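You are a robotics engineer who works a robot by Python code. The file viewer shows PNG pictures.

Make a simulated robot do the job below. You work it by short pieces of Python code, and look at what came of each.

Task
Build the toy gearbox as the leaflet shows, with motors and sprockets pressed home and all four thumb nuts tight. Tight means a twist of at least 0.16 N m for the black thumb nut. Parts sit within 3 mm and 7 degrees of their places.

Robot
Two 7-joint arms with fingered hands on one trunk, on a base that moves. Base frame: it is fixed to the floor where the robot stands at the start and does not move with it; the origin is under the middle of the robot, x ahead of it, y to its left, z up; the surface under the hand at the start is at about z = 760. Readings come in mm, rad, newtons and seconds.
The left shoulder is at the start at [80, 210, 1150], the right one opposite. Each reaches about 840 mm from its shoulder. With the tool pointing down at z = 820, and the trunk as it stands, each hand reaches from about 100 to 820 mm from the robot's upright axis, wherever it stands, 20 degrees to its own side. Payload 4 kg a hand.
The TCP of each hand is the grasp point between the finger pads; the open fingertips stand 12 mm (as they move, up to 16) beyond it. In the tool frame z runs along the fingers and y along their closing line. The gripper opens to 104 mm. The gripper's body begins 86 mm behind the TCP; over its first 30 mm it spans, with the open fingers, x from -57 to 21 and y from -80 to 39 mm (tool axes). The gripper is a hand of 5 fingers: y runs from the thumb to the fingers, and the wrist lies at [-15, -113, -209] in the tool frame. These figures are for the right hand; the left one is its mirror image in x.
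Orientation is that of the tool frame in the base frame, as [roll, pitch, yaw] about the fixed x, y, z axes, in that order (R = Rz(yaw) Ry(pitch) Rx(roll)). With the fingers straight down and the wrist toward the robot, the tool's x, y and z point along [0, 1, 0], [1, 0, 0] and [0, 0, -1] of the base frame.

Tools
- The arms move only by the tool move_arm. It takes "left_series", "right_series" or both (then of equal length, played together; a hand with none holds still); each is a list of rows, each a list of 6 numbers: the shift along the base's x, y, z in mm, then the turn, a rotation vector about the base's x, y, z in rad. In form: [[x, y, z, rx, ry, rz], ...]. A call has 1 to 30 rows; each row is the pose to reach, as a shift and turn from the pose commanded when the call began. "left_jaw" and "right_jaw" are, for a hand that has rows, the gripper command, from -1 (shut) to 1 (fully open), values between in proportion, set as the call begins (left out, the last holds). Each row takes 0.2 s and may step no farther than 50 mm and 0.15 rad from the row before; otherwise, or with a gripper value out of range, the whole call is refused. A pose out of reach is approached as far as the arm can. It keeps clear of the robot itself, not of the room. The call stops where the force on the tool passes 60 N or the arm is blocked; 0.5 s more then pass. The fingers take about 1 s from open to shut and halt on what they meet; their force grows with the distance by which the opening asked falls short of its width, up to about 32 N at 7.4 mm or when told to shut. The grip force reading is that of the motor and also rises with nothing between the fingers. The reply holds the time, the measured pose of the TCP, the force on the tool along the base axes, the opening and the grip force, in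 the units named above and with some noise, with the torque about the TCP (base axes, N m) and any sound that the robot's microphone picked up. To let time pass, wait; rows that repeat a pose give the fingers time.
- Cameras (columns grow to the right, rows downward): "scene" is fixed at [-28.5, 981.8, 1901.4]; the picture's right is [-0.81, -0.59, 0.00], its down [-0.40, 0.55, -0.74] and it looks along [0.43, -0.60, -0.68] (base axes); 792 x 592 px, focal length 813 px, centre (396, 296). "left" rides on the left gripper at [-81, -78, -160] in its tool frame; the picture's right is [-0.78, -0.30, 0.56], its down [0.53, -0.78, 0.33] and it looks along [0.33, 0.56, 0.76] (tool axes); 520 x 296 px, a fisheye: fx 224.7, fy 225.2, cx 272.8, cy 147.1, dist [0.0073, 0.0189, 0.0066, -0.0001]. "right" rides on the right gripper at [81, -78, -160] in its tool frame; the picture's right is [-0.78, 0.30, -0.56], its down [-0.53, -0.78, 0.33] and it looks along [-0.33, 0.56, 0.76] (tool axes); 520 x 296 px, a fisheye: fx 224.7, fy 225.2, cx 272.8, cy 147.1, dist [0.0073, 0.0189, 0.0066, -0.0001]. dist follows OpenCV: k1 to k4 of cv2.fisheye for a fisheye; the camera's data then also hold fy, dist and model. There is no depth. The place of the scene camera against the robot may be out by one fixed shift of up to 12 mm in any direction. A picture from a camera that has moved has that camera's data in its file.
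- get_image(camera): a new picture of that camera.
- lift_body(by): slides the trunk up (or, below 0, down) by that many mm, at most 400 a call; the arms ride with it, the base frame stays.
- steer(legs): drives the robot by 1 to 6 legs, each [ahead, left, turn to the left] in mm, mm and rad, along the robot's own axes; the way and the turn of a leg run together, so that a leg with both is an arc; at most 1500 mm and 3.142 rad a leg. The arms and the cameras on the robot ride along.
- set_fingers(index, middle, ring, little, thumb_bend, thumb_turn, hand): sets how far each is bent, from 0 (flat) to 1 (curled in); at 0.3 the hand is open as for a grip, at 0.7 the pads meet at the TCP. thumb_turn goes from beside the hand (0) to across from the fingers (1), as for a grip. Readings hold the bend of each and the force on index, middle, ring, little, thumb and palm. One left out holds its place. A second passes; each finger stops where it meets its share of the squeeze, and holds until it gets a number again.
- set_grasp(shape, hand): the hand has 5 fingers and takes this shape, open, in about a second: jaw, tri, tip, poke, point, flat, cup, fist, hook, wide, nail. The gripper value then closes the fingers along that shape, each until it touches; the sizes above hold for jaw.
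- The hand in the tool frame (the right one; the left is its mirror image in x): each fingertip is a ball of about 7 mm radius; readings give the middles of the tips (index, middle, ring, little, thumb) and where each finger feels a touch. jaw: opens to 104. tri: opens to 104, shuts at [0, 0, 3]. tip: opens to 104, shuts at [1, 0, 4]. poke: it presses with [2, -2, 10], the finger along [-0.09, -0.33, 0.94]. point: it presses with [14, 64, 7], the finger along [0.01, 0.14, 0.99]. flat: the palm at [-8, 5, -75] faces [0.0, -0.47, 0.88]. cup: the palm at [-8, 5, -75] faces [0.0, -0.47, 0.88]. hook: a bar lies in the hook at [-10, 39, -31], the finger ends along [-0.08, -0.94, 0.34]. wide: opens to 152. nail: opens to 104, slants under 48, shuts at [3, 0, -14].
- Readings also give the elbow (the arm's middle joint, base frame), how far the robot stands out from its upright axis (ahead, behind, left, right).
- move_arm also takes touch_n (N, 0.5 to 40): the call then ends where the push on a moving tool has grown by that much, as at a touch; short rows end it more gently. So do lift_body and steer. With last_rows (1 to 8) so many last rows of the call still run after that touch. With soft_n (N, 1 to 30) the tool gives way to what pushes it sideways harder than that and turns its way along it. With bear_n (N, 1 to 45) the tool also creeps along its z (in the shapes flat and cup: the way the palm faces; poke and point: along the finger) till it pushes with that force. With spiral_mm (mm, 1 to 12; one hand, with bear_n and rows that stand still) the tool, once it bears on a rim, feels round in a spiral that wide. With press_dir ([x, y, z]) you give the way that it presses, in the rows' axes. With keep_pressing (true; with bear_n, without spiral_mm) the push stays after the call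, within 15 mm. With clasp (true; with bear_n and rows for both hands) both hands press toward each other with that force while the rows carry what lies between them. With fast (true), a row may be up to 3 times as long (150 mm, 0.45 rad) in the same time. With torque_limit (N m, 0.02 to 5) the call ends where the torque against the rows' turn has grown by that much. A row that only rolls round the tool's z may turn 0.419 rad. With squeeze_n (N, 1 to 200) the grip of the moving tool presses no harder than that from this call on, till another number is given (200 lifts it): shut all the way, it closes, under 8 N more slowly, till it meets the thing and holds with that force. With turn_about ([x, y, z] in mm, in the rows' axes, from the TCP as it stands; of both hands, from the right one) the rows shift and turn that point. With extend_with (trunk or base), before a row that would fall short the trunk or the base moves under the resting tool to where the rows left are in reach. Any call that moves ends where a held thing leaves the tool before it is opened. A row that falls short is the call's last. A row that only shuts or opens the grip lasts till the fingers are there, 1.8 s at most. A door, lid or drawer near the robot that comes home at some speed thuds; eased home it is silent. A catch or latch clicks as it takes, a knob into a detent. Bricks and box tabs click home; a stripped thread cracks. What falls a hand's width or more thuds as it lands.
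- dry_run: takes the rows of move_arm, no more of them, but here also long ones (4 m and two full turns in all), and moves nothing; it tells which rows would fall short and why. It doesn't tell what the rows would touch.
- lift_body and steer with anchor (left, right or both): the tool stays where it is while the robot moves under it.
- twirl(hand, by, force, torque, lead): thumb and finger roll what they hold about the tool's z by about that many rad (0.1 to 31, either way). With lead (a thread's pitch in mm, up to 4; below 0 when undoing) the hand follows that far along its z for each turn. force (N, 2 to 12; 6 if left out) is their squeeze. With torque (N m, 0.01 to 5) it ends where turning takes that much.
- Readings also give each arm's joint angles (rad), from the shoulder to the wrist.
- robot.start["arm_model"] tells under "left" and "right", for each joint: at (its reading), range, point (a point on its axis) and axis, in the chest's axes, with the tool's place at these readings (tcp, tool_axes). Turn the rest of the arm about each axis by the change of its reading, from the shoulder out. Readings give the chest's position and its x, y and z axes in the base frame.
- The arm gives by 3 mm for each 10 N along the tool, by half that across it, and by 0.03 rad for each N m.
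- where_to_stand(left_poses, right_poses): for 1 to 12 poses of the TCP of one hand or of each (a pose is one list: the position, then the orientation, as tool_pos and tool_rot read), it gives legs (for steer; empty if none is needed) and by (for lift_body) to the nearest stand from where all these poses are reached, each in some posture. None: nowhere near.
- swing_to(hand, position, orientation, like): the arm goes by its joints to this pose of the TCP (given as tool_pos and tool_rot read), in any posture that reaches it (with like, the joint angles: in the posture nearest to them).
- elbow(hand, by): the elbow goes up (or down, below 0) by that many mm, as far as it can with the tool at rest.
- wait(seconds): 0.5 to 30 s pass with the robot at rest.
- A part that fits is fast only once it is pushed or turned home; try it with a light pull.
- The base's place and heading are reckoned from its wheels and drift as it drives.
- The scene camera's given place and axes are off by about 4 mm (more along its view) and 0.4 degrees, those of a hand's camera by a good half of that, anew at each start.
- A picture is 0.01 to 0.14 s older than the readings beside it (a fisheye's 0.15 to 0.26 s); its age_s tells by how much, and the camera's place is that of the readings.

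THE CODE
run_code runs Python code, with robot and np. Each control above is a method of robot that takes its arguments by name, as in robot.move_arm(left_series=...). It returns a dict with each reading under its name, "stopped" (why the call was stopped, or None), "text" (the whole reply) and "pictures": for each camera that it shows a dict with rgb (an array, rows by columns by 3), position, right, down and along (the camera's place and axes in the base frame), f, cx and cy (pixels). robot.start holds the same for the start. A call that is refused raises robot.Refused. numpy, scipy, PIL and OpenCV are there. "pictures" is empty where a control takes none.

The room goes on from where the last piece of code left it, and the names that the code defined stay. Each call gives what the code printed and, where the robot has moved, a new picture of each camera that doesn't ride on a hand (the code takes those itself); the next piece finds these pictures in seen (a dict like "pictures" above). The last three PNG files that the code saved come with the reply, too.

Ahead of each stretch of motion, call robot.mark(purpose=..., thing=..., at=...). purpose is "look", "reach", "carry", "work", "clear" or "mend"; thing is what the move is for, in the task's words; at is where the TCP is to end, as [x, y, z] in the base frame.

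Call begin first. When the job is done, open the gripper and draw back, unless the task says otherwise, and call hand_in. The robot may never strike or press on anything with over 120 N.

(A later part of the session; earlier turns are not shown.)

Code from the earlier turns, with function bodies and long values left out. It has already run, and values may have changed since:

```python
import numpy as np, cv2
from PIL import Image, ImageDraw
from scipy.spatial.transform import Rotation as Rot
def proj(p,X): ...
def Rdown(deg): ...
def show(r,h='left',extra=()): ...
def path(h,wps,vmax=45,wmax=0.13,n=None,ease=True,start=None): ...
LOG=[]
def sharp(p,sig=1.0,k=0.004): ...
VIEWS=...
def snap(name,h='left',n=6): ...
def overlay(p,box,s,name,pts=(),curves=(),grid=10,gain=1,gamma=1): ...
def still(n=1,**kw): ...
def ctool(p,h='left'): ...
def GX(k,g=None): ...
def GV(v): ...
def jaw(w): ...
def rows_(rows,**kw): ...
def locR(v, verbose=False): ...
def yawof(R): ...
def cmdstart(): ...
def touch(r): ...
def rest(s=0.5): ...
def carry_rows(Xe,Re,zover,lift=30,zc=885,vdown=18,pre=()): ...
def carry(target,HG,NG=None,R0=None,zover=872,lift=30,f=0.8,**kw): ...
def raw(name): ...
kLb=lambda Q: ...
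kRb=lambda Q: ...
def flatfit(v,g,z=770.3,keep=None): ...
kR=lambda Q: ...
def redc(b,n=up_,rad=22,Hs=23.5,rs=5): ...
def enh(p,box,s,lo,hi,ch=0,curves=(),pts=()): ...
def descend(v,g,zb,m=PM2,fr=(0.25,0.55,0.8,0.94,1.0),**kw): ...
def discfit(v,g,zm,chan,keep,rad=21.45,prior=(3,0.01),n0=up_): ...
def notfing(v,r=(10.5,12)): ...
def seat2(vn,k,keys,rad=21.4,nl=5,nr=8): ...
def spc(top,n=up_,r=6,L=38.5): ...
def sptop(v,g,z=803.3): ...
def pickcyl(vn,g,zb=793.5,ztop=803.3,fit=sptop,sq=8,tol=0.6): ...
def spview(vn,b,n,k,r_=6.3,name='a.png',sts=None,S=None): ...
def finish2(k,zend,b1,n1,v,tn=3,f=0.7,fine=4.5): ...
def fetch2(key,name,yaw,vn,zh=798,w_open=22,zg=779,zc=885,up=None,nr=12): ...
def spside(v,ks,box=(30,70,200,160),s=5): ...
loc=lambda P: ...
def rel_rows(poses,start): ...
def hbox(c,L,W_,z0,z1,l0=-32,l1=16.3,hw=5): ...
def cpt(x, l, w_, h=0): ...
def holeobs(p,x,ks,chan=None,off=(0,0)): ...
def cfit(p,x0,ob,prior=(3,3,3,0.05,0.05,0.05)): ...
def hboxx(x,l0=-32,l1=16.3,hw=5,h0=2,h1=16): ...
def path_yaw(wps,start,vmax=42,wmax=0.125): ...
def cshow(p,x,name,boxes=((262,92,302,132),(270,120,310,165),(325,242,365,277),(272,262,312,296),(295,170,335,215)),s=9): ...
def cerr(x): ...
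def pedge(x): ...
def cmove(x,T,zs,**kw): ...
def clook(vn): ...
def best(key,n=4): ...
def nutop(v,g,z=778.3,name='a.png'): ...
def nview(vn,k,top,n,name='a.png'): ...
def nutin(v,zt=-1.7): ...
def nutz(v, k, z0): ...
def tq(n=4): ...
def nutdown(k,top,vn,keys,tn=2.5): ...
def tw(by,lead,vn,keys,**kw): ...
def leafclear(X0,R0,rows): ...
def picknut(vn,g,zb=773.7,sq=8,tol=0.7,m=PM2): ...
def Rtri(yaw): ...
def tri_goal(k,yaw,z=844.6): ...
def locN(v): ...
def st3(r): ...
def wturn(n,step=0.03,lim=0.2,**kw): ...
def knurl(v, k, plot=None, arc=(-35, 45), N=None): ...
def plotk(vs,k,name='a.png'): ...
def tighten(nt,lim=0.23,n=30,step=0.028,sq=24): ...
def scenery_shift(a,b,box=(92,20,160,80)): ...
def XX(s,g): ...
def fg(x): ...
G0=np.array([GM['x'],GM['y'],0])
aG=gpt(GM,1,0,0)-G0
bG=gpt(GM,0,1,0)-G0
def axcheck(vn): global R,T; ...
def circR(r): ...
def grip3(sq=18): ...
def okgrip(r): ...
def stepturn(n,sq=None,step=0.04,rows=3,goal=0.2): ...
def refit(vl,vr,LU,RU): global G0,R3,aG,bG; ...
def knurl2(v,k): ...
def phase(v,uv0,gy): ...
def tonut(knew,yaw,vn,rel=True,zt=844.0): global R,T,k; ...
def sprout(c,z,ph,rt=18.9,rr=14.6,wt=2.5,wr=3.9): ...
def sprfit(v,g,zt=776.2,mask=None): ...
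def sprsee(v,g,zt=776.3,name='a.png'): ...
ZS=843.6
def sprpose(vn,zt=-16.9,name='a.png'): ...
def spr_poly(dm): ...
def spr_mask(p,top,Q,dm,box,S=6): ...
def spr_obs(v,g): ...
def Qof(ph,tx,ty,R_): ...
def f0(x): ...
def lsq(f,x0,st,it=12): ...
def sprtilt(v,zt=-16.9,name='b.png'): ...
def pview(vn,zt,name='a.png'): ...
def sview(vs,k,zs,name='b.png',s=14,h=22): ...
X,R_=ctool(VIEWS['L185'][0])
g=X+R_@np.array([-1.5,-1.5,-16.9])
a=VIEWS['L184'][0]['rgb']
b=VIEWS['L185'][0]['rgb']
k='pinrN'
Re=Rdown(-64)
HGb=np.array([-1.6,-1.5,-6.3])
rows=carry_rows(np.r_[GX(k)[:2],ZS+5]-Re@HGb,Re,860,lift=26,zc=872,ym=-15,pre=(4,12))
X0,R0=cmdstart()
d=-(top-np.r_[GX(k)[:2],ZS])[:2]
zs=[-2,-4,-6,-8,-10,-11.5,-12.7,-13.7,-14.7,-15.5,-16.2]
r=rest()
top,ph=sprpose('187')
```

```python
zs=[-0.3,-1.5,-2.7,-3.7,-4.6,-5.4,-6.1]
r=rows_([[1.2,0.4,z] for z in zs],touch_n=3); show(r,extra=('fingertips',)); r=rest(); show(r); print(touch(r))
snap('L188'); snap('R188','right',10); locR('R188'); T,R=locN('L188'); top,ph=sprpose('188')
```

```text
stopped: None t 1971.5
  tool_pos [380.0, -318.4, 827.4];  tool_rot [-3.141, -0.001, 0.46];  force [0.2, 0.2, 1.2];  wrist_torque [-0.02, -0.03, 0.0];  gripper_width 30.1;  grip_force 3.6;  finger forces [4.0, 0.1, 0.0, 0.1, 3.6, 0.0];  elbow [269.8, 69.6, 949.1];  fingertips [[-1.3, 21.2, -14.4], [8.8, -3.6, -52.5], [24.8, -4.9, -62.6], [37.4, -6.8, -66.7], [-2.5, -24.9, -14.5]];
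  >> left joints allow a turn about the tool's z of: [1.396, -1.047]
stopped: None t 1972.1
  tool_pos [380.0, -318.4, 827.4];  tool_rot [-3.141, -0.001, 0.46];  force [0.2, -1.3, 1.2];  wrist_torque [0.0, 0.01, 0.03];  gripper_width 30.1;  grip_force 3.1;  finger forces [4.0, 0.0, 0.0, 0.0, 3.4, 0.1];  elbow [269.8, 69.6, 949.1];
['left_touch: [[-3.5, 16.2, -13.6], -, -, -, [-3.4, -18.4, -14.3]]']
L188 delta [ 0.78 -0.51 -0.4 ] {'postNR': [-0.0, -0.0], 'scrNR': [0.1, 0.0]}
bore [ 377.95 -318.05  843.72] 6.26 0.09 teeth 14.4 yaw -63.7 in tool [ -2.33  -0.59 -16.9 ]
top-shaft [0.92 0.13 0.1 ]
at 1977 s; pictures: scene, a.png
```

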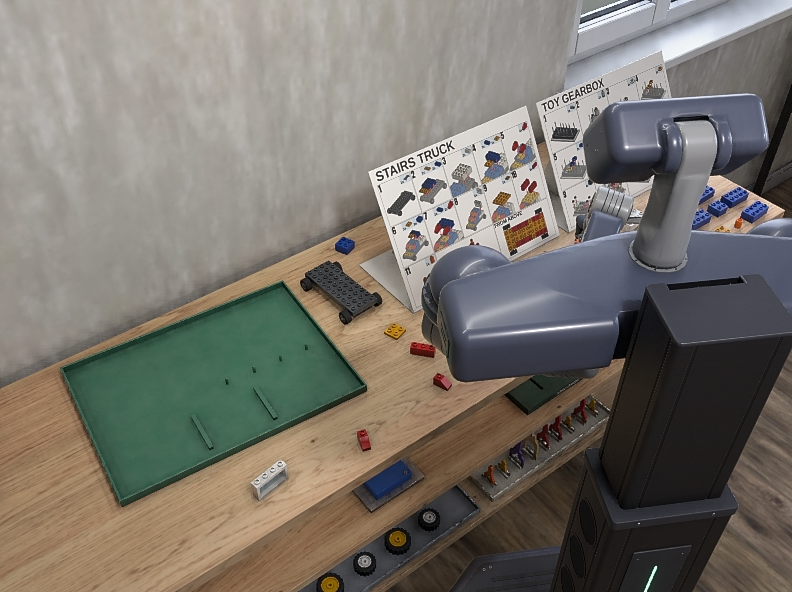

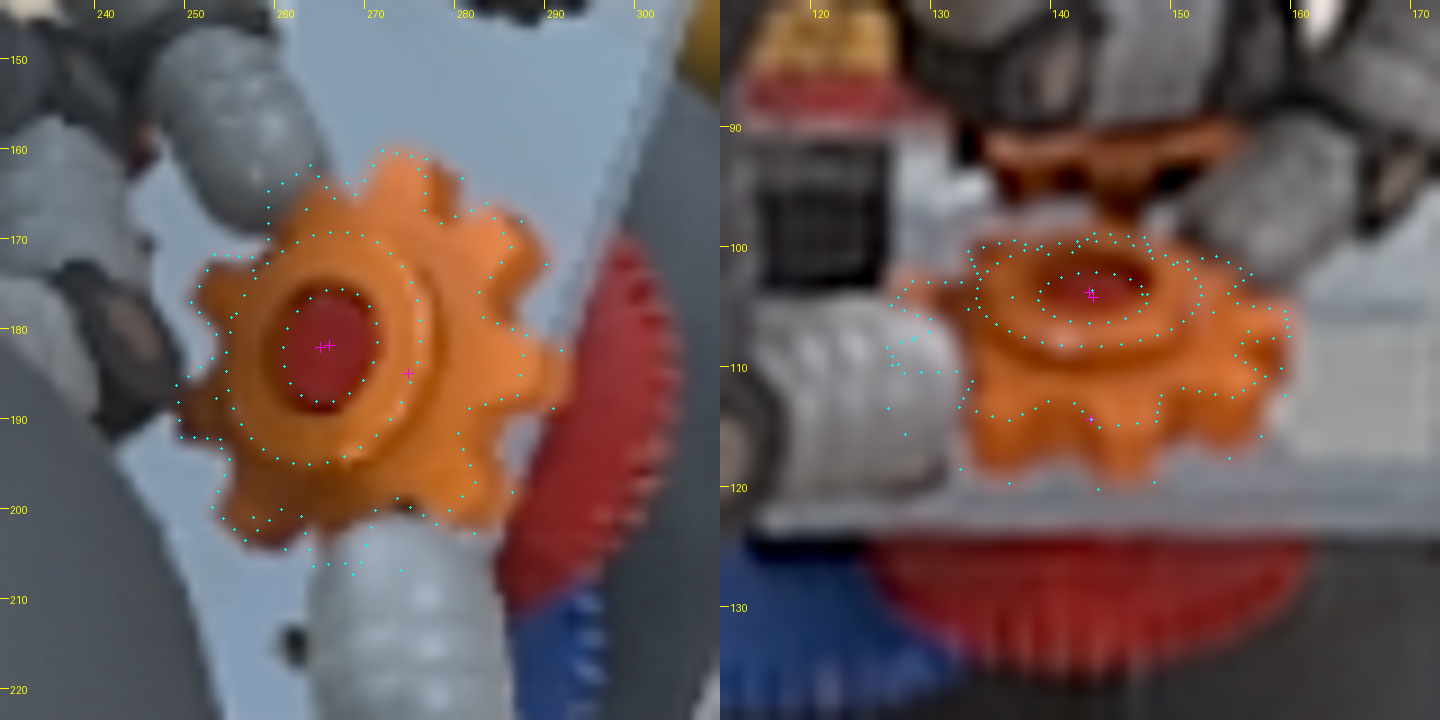

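```python
r=rows_([[0,0,0],[0,0,2],[0,0,9],[-0.5,0,19]],left_jaw=jaw(41)); show(r,extra=('fingertips',))
snap('L189'); snap('R189','right',10); locR('R189'); T,R=locN('L189'); pview('189',845.2); sview(['R188','R189'],k,[845.2,845.2],h=24,s=13)
```

```text
stopped: None t 1981.2
  tool_pos [378.7, -318.7, 846.1];  tool_rot [-3.141, -0.001, 0.46];  force [-0.1, 0.3, -0.8];  wrist_torque [-0.01, 0.03, 0.0];  gripper_width 40.6;  grip_force 0.1;  finger forces [0.0, 0.0, 0.0, 0.0, 0.0, 0.0];  elbow [267.5, 63.0, 956.6];  fingertips [[-2.2, 27.1, -13.7], [8.5, -2.9, -48.3], [25.2, -7.6, -54.7], [36.2, -8.1, -61.8], [-2.4, -29.4, -15.0]];
  >> left joints allow a turn about the tool's z of: [1.571, -1.047]
  >> heard: snap
L189 delta [ 0.79 -0.14 -0.02] {'postNR': [0.0, 0.0], 'scrNR': [0.0, -0.0]}
pinch middle - shaft [-0.86  0.82 14.63]
at 1987 s; pictures: scene, a.png, b.png
```

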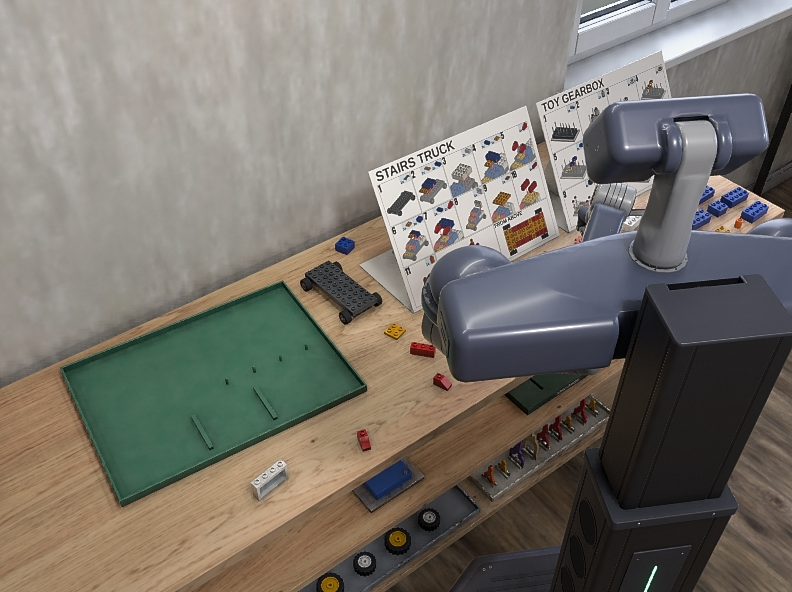

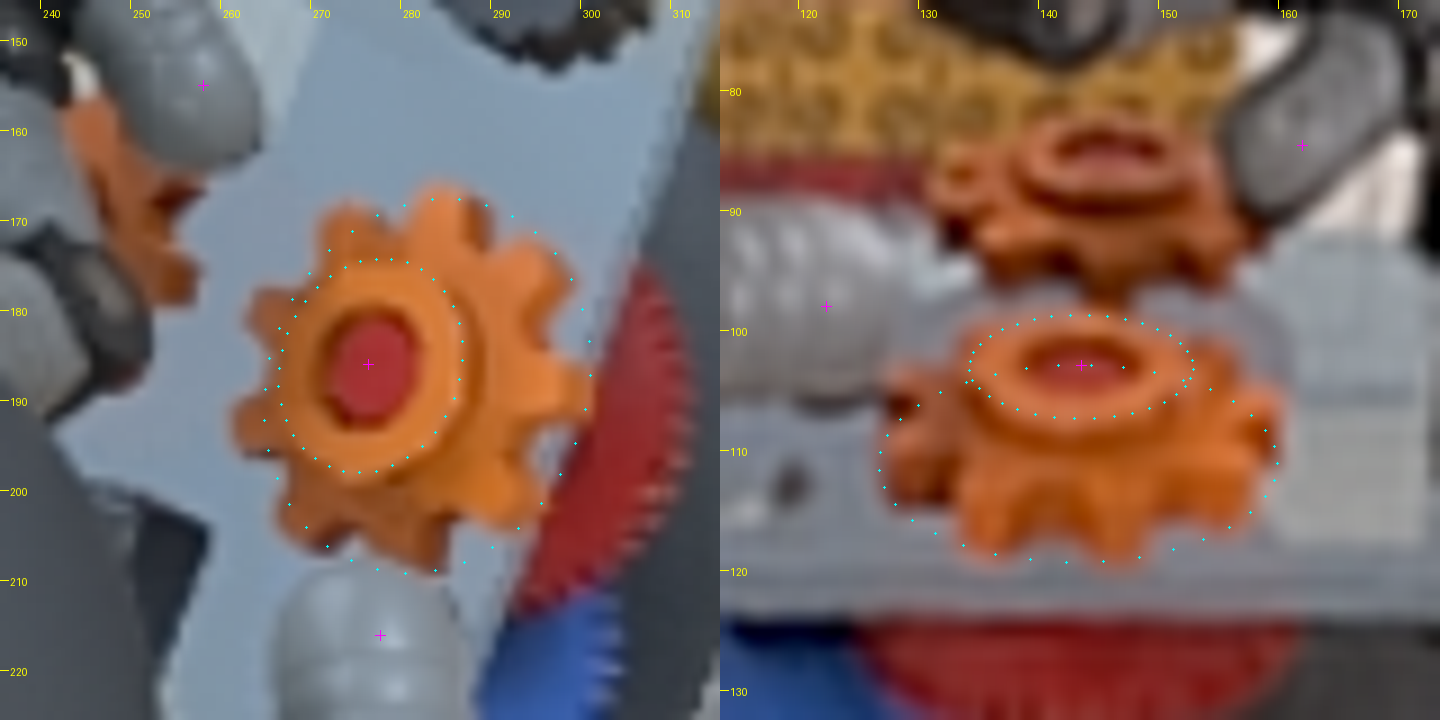

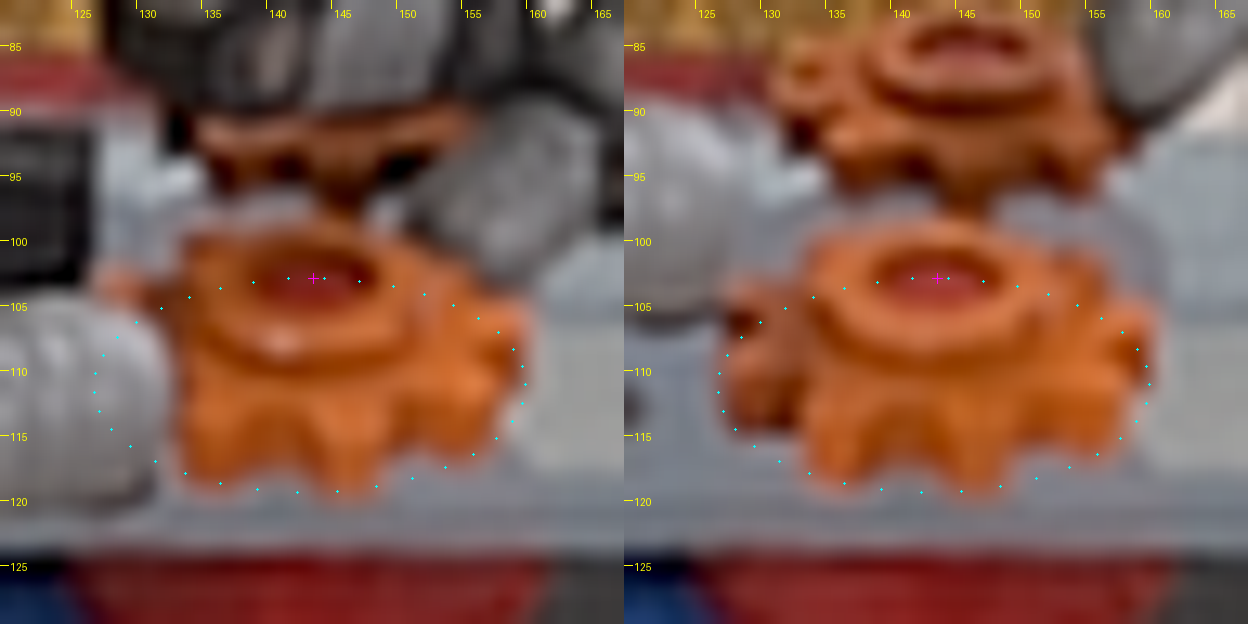

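```python
robot.mark(purpose='work',thing='sprocket',at=[380,-318,835])
zs=[0,-0.5,-1.5,-3,-4.5,-6,-7,-8,-9,-10]
r=rows_([[1.1,0.8,z] for z in zs],left_jaw=jaw(8),squeeze_n=30,touch_n=3); show(r,extra=('fingertips',)); print(touch(r))
snap('L190',n=3); T,R=locN('L190'); P=T+np.array(r['left_fingertips'])@R.T; e=P[[0,4]].mean(0)-np.r_[GX(k)[:2],845.2]; print(e)
if np.linalg.norm(e[:2])<2.5 and r['left_gripper_width']<12:
    r=still(7,bear_n=22); show(r,extra=('fingertips',)); print(touch(r))
snap('L191'); snap('R191','right',10); locR('R191'); T,R=locN('L191'); pview('191',845.2); sview(['R189','R191'],k,[845.2,845.2],h=24,s=13)
```

```text
stopped: stopped in row 10 (left hand): the force on the tool changed by as much as was asked; the commanded pose now lies on the row's line, as far along as the tool got t 1989.7
  tool_pos [379.9, -317.5, 838.2];  tool_rot [-3.141, -0.001, 0.46];  force [-0.5, 1.1, 1.5];  wrist_torque [-0.02, 0.02, 0.0];  gripper_width 8.8;  grip_force 0.0;  finger forces [0.7, 0.0, 0.1, 0.0, 0.0, 0.1];  elbow [269.9, 69.9, 954.6];  fingertips [[-2.6, 11.7, -14.1], [9.6, -2.9, -47.6], [25.2, -7.6, -54.7], [36.2, -8.1, -61.8], [-2.7, -12.4, -15.4]];
  >> left joints allow a turn about the tool's z of: [1.571, -1.047]
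  >> stopped in row 10 (left hand): the force on the tool changed by as much as was asked; the commanded pose now lies on the row's line, as far along as the tool got
['left_touch: [[-7.0, 8.7, -7.0], -, -, -, -]']
L190 delta [ 0.81 -0.26 -0.11] {'postNR': [0.0, -0.1], 'scrNR': [-0.0, 0.1]}
[0.751 0.583 7.807]
stopped: None t 1992.9
  tool_pos [381.7, -320.9, 833.6];  tool_rot [3.122, 0.008, 0.463];  force [1.6, -2.9, 20.5];  wrist_torque [-0.05, 0.07, 0.01];  gripper_width 7.3;  grip_force 2.1;  finger forces [16.2, 0.0, 0.0, 0.1, 11.1, 0.1];  elbow [272.1, 72.0, 952.1];  fingertips [[-5.5, 6.8, -17.8], [8.4, -2.9, -55.7], [25.3, -5.6, -63.2], [36.2, -6.7, -68.7], [-2.8, -5.7, -19.0]];
  >> left joints allow a turn about the tool's z of: [1.396, -1.047]
['left_touch: [[-7.5, 6.0, -11.8], -, -, -, [-0.1, -5.1, -12.2]]']
L191 delta [ 0.95  0.18 -0.12] {'postNR': [0.0, 0.0], 'scrNR': [0.0, 0.0]}
pinch middle - shaft [ 1.12 -3.03  6.8 ]
at 1998 s; pictures: scene, a.png, b.png
```

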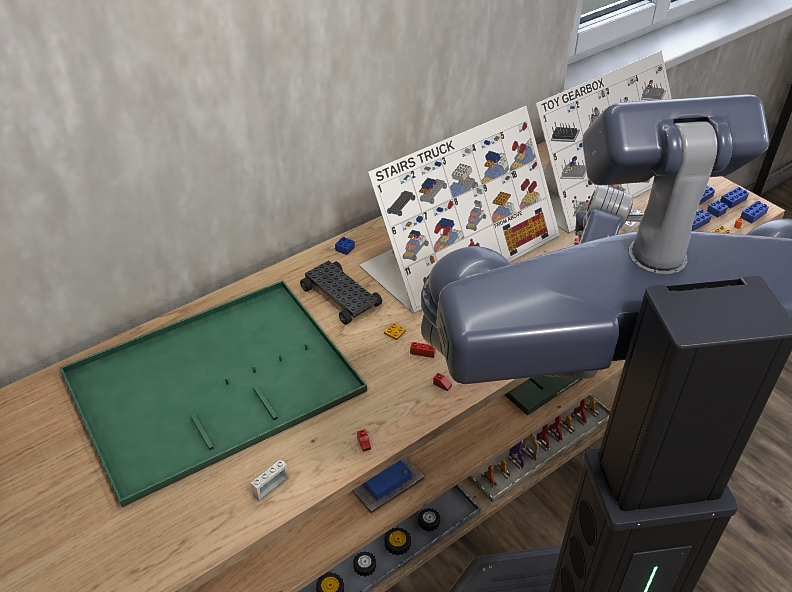

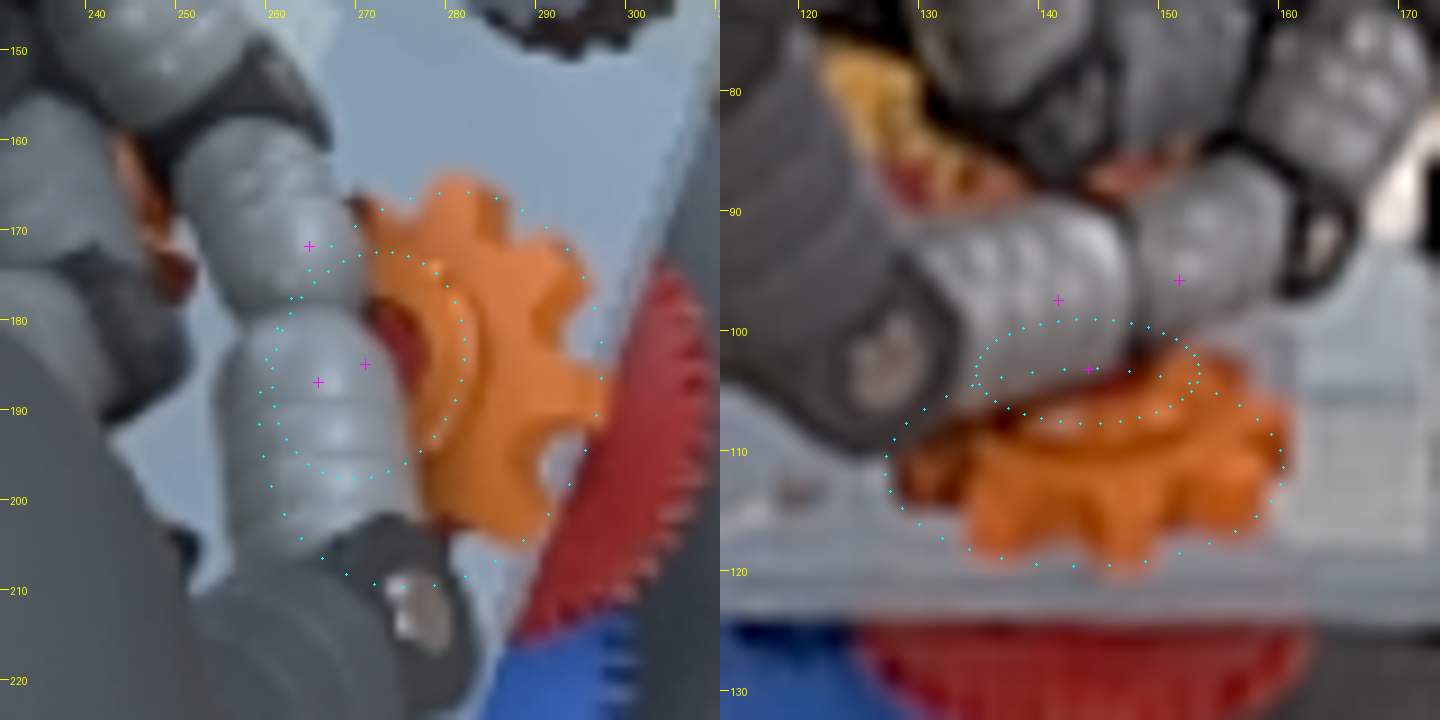

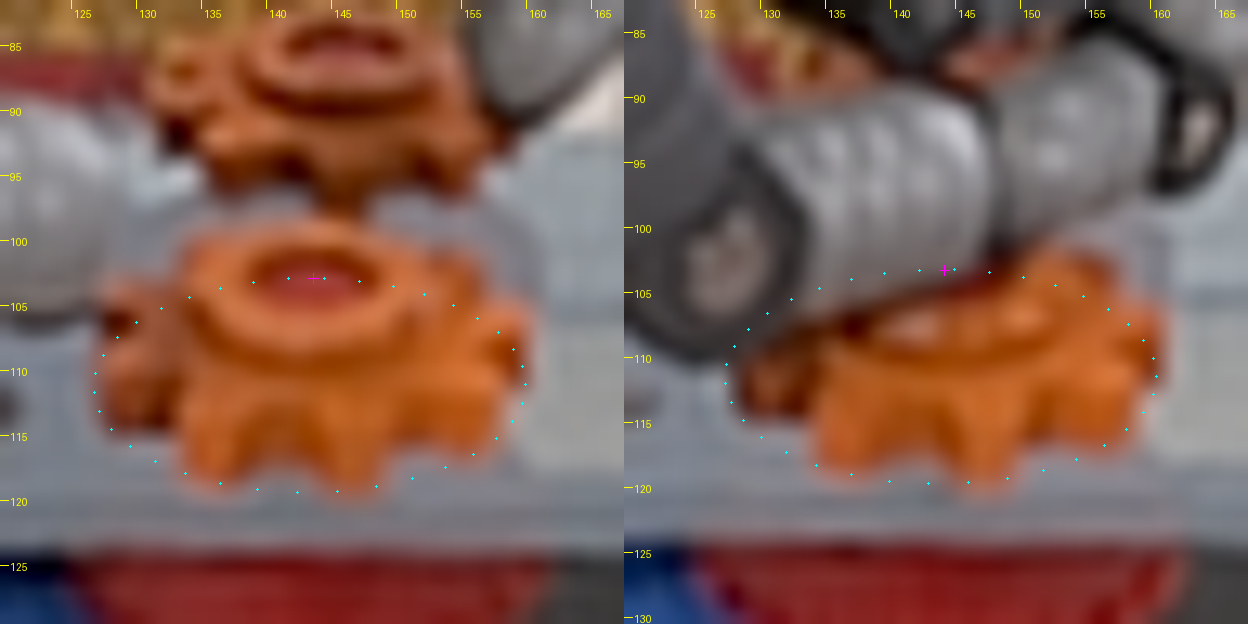

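```python
X0,R0=cmdstart(); print(X0)
robot.mark(purpose='reach',thing='sprocket',at=[379,-319,829])
dz=843-X0[2]; r=rows_([[-0.2,-0.2,dz*0.4],[-0.5,-0.5,dz*0.8],[-0.7,-0.8,dz]],squeeze_n=30); show(r,extra=('fingertips',))
snap('L192',n=3); T,R=locN('L192'); e=(T+R@np.array([-2.3,-1.0,0]))[:2]-GX(k)[:2]; print(T,e)
dz=829-T[2]
r=rows_([[0,0,0.3],[-e[0],-e[1],0.5],[-e[0],-e[1],0]]+[[-e[0],-e[1],dz*f] for f in (0.25,0.55,0.8,1.0)],left_jaw=jaw(42),touch_n=2.5); r=rest(); show(LOG[-1]); show(r,extra=('fingertips',))
snap('L193'); snap('R193','right',10); locR('R193'); T,R=locN('L193'); pview('193',845.2)
```

```text
[ 379.907 -316.51   816.472]
stopped: None t 2004.5
  tool_pos [381.0, -315.8, 847.3];  tool_rot [-3.141, 0.001, 0.458];  force [0.0, -0.1, -0.8];  wrist_torque [0.01, -0.02, 0.02];  gripper_width 7.8;  grip_force 0.1;  finger forces [0.0, 0.1, 0.0, 0.0, 0.1, 0.1];  elbow [269.6, 67.4, 954.5];  fingertips [[-4.7, 11.0, -14.4], [8.7, -3.9, -47.1], [24.7, -6.8, -54.8], [35.9, -7.9, -62.5], [-3.6, -11.5, -15.1]];
  >> left joints allow a turn about the tool's z of: [1.571, -1.047]
L192 delta [1.16 0.38 0.04] {'postNR': [0.1, -0.0], 'scrNR': [-0.0, 0.0]}
[ 379.269 -317.497  846.752] [0.767 1.01 ]
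stopped: None t 2008.0
  tool_pos [379.0, -318.0, 829.7];  tool_rot [-3.141, 0.001, 0.458];  force [-0.2, 0.4, 1.0];  wrist_torque [0.0, -0.03, 0.01];  gripper_width 41.4;  grip_force 0.2;  finger forces [0.1, 0.0, 0.1, 0.0, 0.1, 0.0];  elbow [273.7, 71.6, 950.4];
  >> left joints allow a turn about the tool's z of: [1.396, -1.047]
stopped: None t 2008.7
  tool_pos [378.8, -318.0, 830.2];  tool_rot [-3.141, 0.001, 0.458];  force [0.1, 0.7, 0.7];  wrist_torque [-0.03, 0.0, -0.03];  gripper_width 41.4;  grip_force 0.0;  finger forces [0.0, 0.0, 0.0, 0.0, 0.0, 0.0];  elbow [273.7, 71.6, 950.4];  fingertips [[-0.8, 28.5, -13.8], [8.7, -3.9, -47.1], [24.7, -6.8, -54.8], [35.9, -7.9, -62.5], [-0.2, -29.1, -15.5]];
L193 delta [1.4  0.25 0.29] {'postNR': [0.1, 0.0], 'scrNR': [-0.1, 0.0]}
pinch middle - shaft [ 1.36  0.72 -1.72]
at 2014 s; pictures: scene, a.png
```

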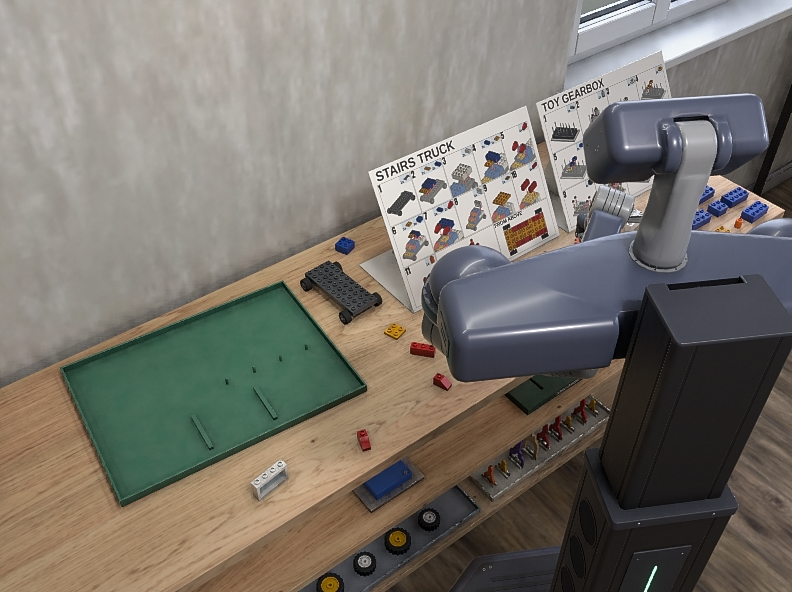

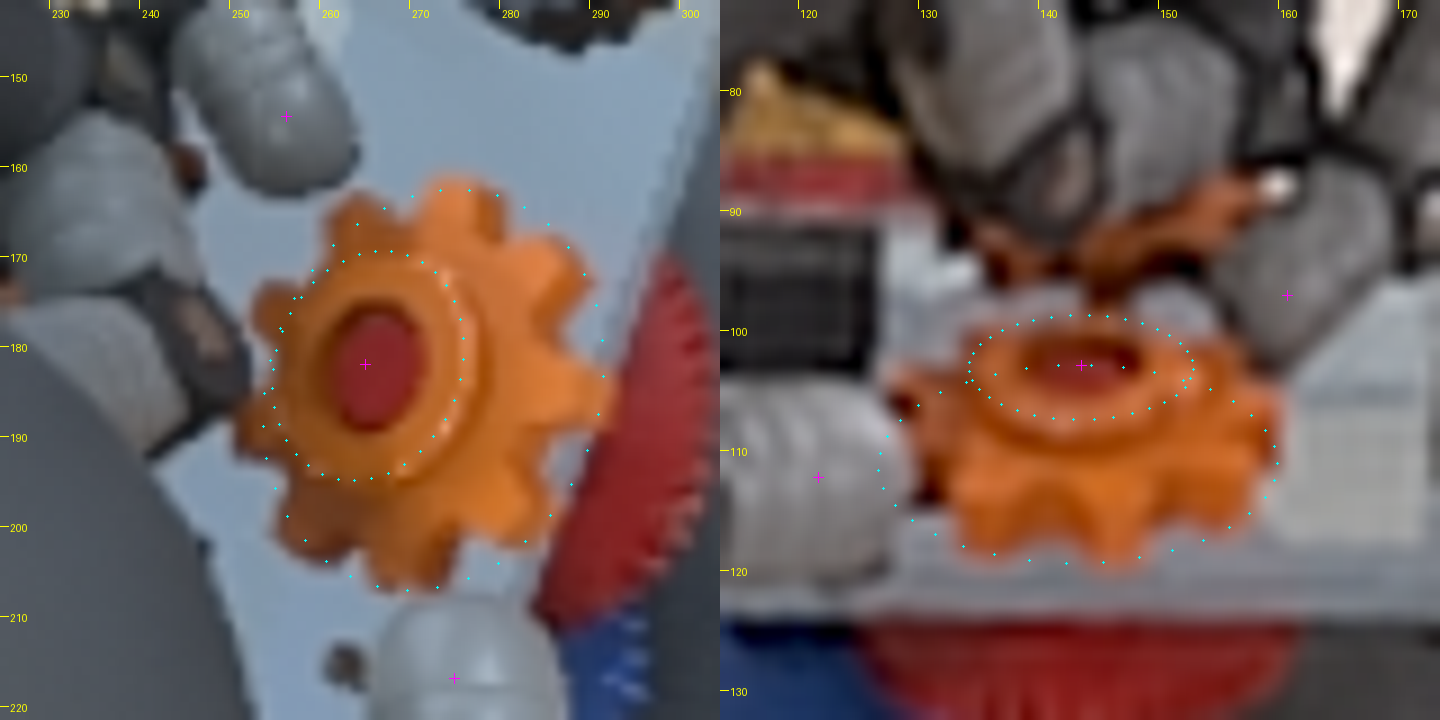

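```python
robot.mark(purpose='work',thing='sprocket',at=[379,-318,831])
r=rows_([[-0.4,-0.3,-1.6]]*2,left_jaw=-1,squeeze_n=5); r=rest(0.8); show(r,extra=('fingertips','mean force')); print(touch(r)); F0=np.array(r['left_mean force'])
snap('R194','right',10); locR('R194')
r=rows_([[0,0,z] for z in (0.8,1.6,2.4,3.2)],touch_n=2.5); show(r); r=rest(0.8); show(r,extra=('fingertips','mean force')); print(touch(r)); print('pull',np.array(r['left_mean force'])-F0)
snap('L195'); snap('R195','right',10); locR('R195'); T,R=locN('L195'); pview('195',845.2); sview(['R194','R195'],k,[845.2,845.2],h=24,s=13)
```

```text
stopped: None t 2015.7
  tool_pos [378.1, -318.4, 828.7];  tool_rot [-3.14, 0.002, 0.458];  force [0.0, 0.8, 1.5];  wrist_torque [0.0, 0.01, 0.0];  gripper_width 29.3;  grip_force 5.1;  finger forces [5.7, 0.0, 0.0, 0.0, 6.7, 0.0];  elbow [272.6, 70.7, 952.5];  fingertips [[-1.9, 20.8, -14.1], [8.9, -3.4, -55.9], [25.1, -6.6, -62.8], [37.0, -6.2, -69.7], [-1.9, -23.3, -15.8]];  mean force [0.48, 0.64, 1.06];
['left_touch: [[-2.2, 16.4, -14.1], -, -, -, [-2.8, -18.1, -11.9]]']
stopped: None t 2020.1
  tool_pos [379.0, -320.0, 830.7];  tool_rot [-3.14, 0.0, 0.458];  force [-0.3, 0.9, -0.9];  wrist_torque [0.0, 0.01, 0.03];  gripper_width 28.9;  grip_force 4.5;  finger forces [5.1, 0.0, 0.0, 0.0, 5.0, 0.0];  elbow [272.8, 73.4, 954.0];
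  >> left joints allow a turn about the tool's z of: [1.396, -1.047]
stopped: None t 2021.1
  tool_pos [379.1, -320.0, 831.0];  tool_rot [-3.14, 0.0, 0.458];  force [0.4, 0.4, -0.6];  wrist_torque [0.0, -0.01, -0.01];  gripper_width 28.9;  grip_force 5.1;  finger forces [5.1, 0.1, 0.0, 0.0, 5.4, 0.0];  elbow [274.3, 70.2, 953.5];  fingertips [[-1.9, 20.8, -14.1], [9.3, -3.4, -56.6], [24.7, -5.9, -63.7], [37.0, -6.2, -69.7], [-1.9, -23.3, -15.8]];  mean force [0.07, 1.12, -0.64];
['left_touch: [[-3.7, 16.1, -14.3], -, -, -, [-2.6, -18.2, -10.9]]']
pull [-0.41  0.48 -1.7 ]
L195 delta [ 0.86 -0.4  -0.48] {'postNR': [-0.0, -0.1], 'scrNR': [0.1, 0.1]}
pinch middle - shaft [-0.17 -0.29 -0.22]
at 2026 s; pictures: scene, a.png, b.png
```

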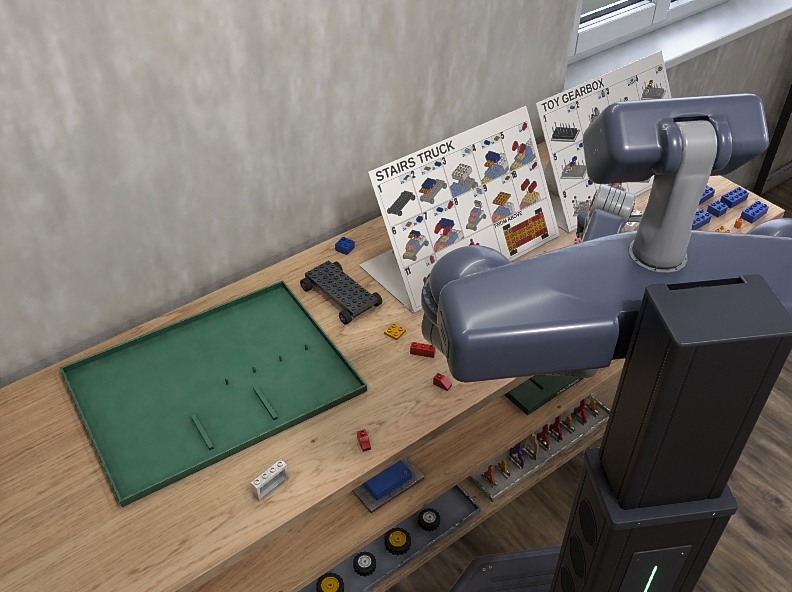

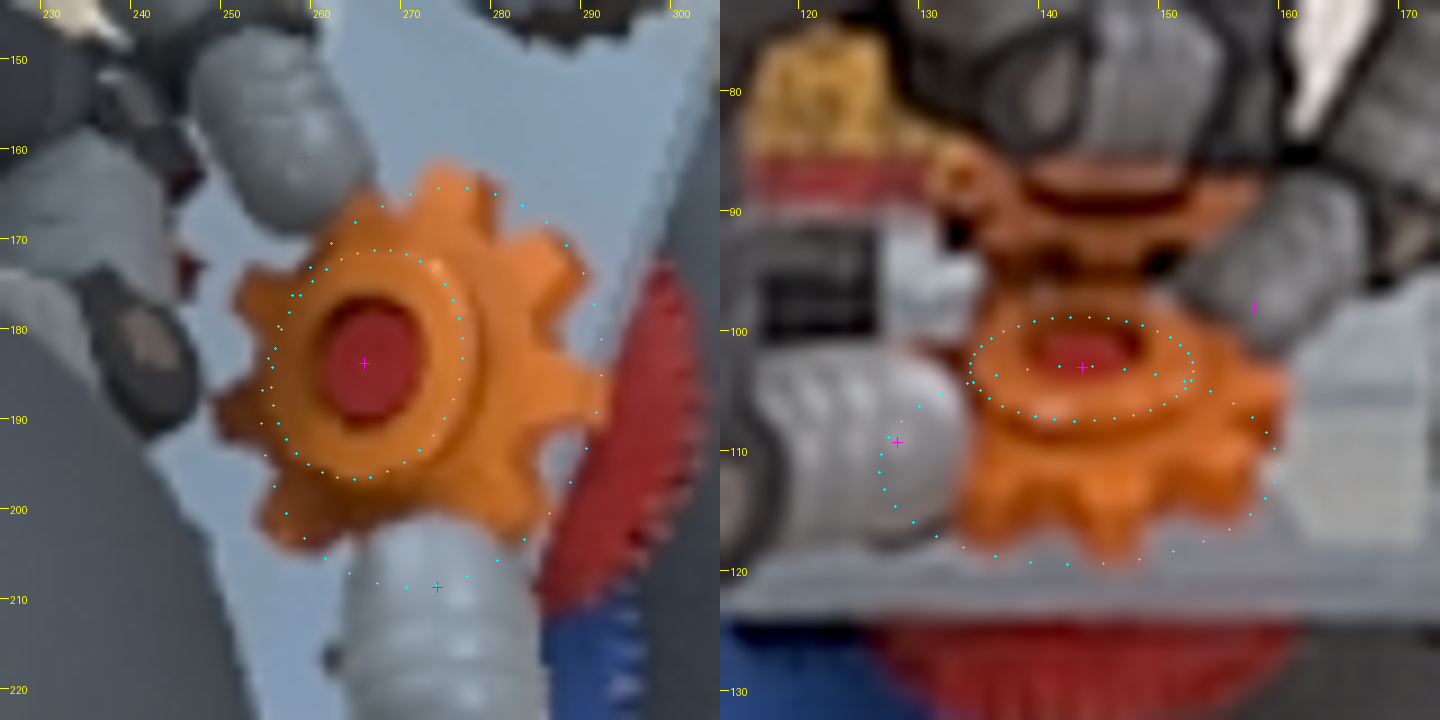

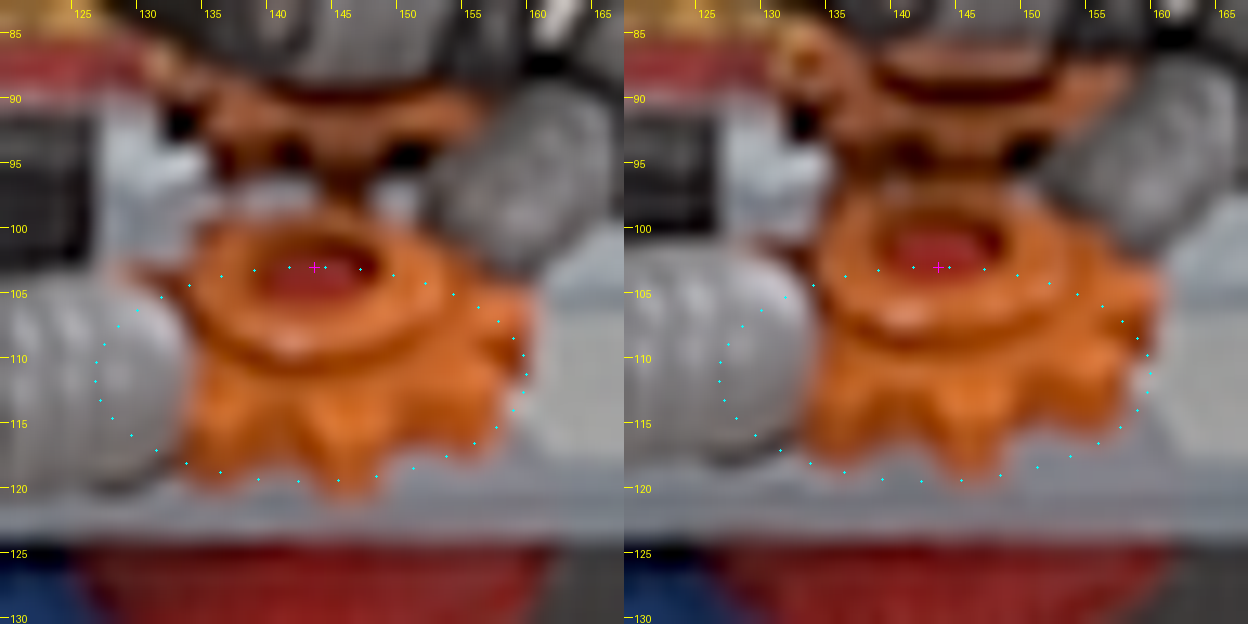

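```python
ims=[overlay(sharp(GV(v),1.0,0.015),(110,95,180,160),9,None,gamma=0.8,grid=5) for v in ('R189','R194','R195')]
im=Image.new('RGB',(sum(i.width for i in ims),ims[0].height)); x=0
for i in ims: im.paste(i,(x,0)); x+=i.width
im.save('a.png')
for v in ('R189','R191','R193','R194','R195'):
    a=VIEWS[v][0]['rgb']; red=(a[...,0]-a[...,1]); prof=red[126:146,141:148].mean(1); th=(prof[:4].mean()+prof[-3:].mean())/2
    i=np.argmax(prof<th); y=126+i-1+(prof[i-1]-th)/(prof[i-1]-prof[i]); 
    print(v,'red gear lower edge',round(y,2),'rel. to model',round(y-proj(GV(v),GX(k))[1],2))
```

```text
R189 red gear lower edge 134.73 rel. to model 21.48
R191 red gear lower edge 135.38 rel. to model 21.81
R193 red gear lower edge 135.12 rel. to model 21.86
R194 red gear lower edge 135.59 rel. to model 22.2
R195 red gear lower edge 133.95 rel. to model 20.56
at 2026 s; pictures: a.png
```

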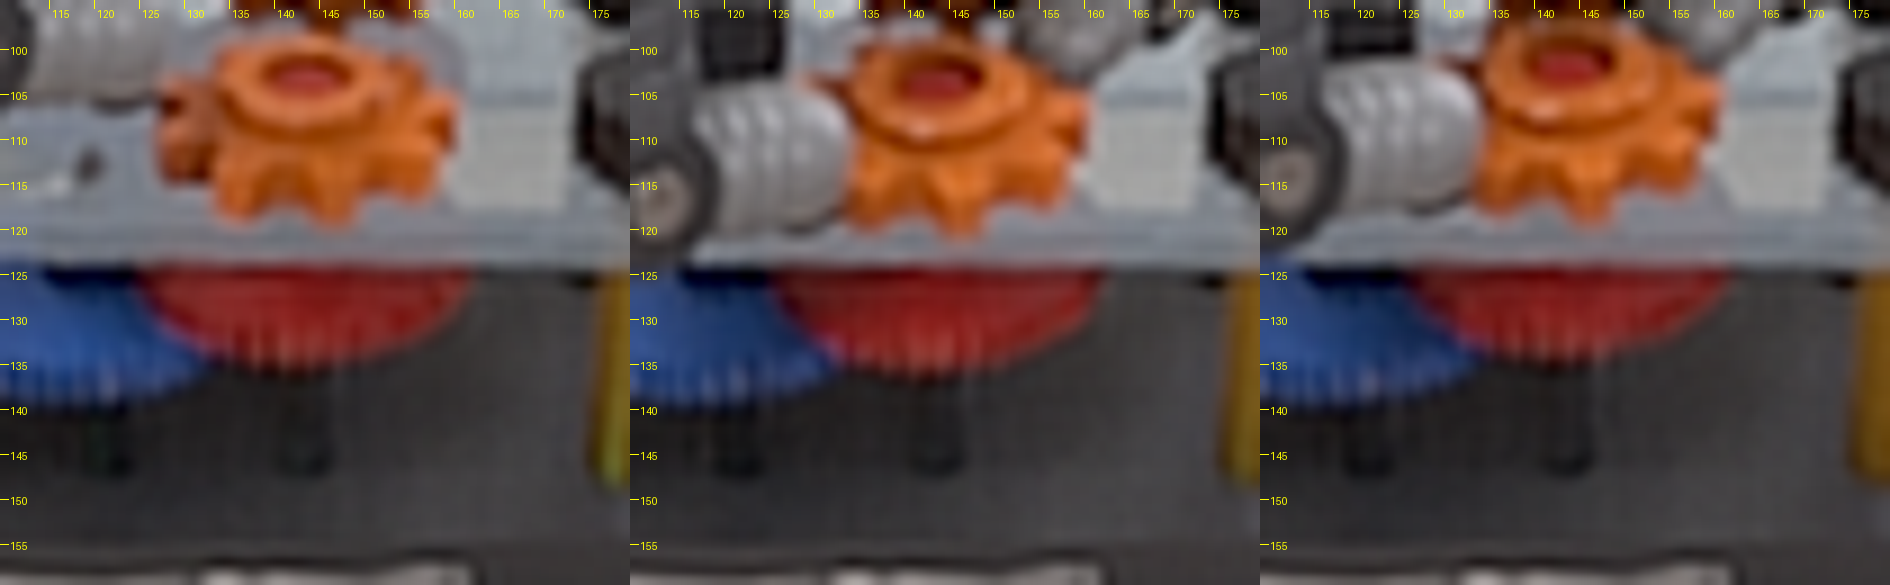

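```python
r=rows_([[0,0.3,-1.5],[-0.2,0.6,-3.0]]); show(r)
X0,R0=cmdstart(); R0=Rdown(-64)
Xf=np.array([400,-185,925.]); robot.mark(purpose='clear',thing='sprocket',at=[400,-185,925])
r=rows_([[0,0,0],[0,0,3],[0,0,14],[0,0,32]],left_jaw=jaw(43),squeeze_n=200); show(r)
X0,R0=cmdstart()
rows=path('left',[(X0+[2,10,22],R0),(X0+[10,60,52],Rdown(-60)),(Xf,Rdown(-55))],start=(X0,R0),vmax=40)
t=robot.dry_run(left_series=rows.tolist())['text']; assert t.startswith('every row'),t
rows_(rows,left_jaw=1); r=rest(); show(LOG[-1]); show(r)
snap('L196',n=10); snap('R196','right',16); locR('R196')
overlay(sharp(raw('L196'),1.0,0.015),(200,30,440,230),5,'a.png',gamma=0.85)
overlay(sharp(GV('R196'),1.0,0.015),(0,50,230,180),6,'b.png',gamma=0.7)
for v in ('R189','R196'):
    a=VIEWS[v][0]['rgb']; red=(a[...,0]-a[...,1]); prof=red[126:146,141:148].mean(1); th=(prof[:4].mean()+prof[-3:].mean())/2
    i=np.argmax(prof<th); y=126+i-1+(prof[i-1]-th)/(prof[i-1]-prof[i]); print(v,round(y-proj(GV(v),GX(k))[1],2))
sview(['R189','R196'],k,[845.2,845.2],h=26,s=12,name='c.png')
```

```text
stopped: None t 2028.7
  tool_pos [378.4, -319.7, 829.3];  tool_rot [-3.141, -0.001, 0.461];  force [1.3, 1.5, 0.7];  wrist_torque [0.02, 0.01, 0.01];  gripper_width 29.3;  grip_force 5.4;  finger forces [5.7, 0.1, 0.0, 0.0, 6.4, 0.1];  elbow [272.0, 72.1, 950.0];
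  >> left joints allow a turn about the tool's z of: [1.396, -1.047]
stopped: None t 2034.2
  tool_pos [378.8, -319.2, 860.3];  tool_rot [-3.141, 0.0, 0.46];  force [0.2, 0.1, 0.4];  wrist_torque [0.02, -0.01, 0.01];  gripper_width 43.5;  grip_force 0.0;  finger forces [0.0, 0.0, 0.0, 0.1, 0.0, 0.1];  elbow [271.6, 62.4, 962.3];
  >> left joints allow a turn about the tool's z of: [1.571, -1.047]
stopped: None t 2039.5
  tool_pos [398.6, -182.7, 923.3];  tool_rot [3.141, -0.003, 0.607];  force [0.4, 0.8, -0.7];  wrist_torque [-0.03, 0.04, 0.01];  gripper_width 98.3;  grip_force 0.1;  finger forces [0.1, 0.0, 0.1, 0.0, 0.1, 0.0];  elbow [254.2, 111.0, 922.7];
  >> left joints allow a turn about the tool's z of: [1.396, -2.094]
stopped: None t 2040.2
  tool_pos [398.8, -183.0, 923.3];  tool_rot [-3.14, -0.003, 0.607];  force [0.2, -1.2, 0.0];  wrist_torque [0.0, -0.01, 0.0];  gripper_width 98.3;  grip_force 0.1;  finger forces [0.1, 0.0, 0.1, 0.1, 0.0, 0.0];  elbow [254.2, 111.0, 922.7];
R189 21.48
R196 21.44
at 2048 s; pictures: scene, a.png, b.png, c.png
```

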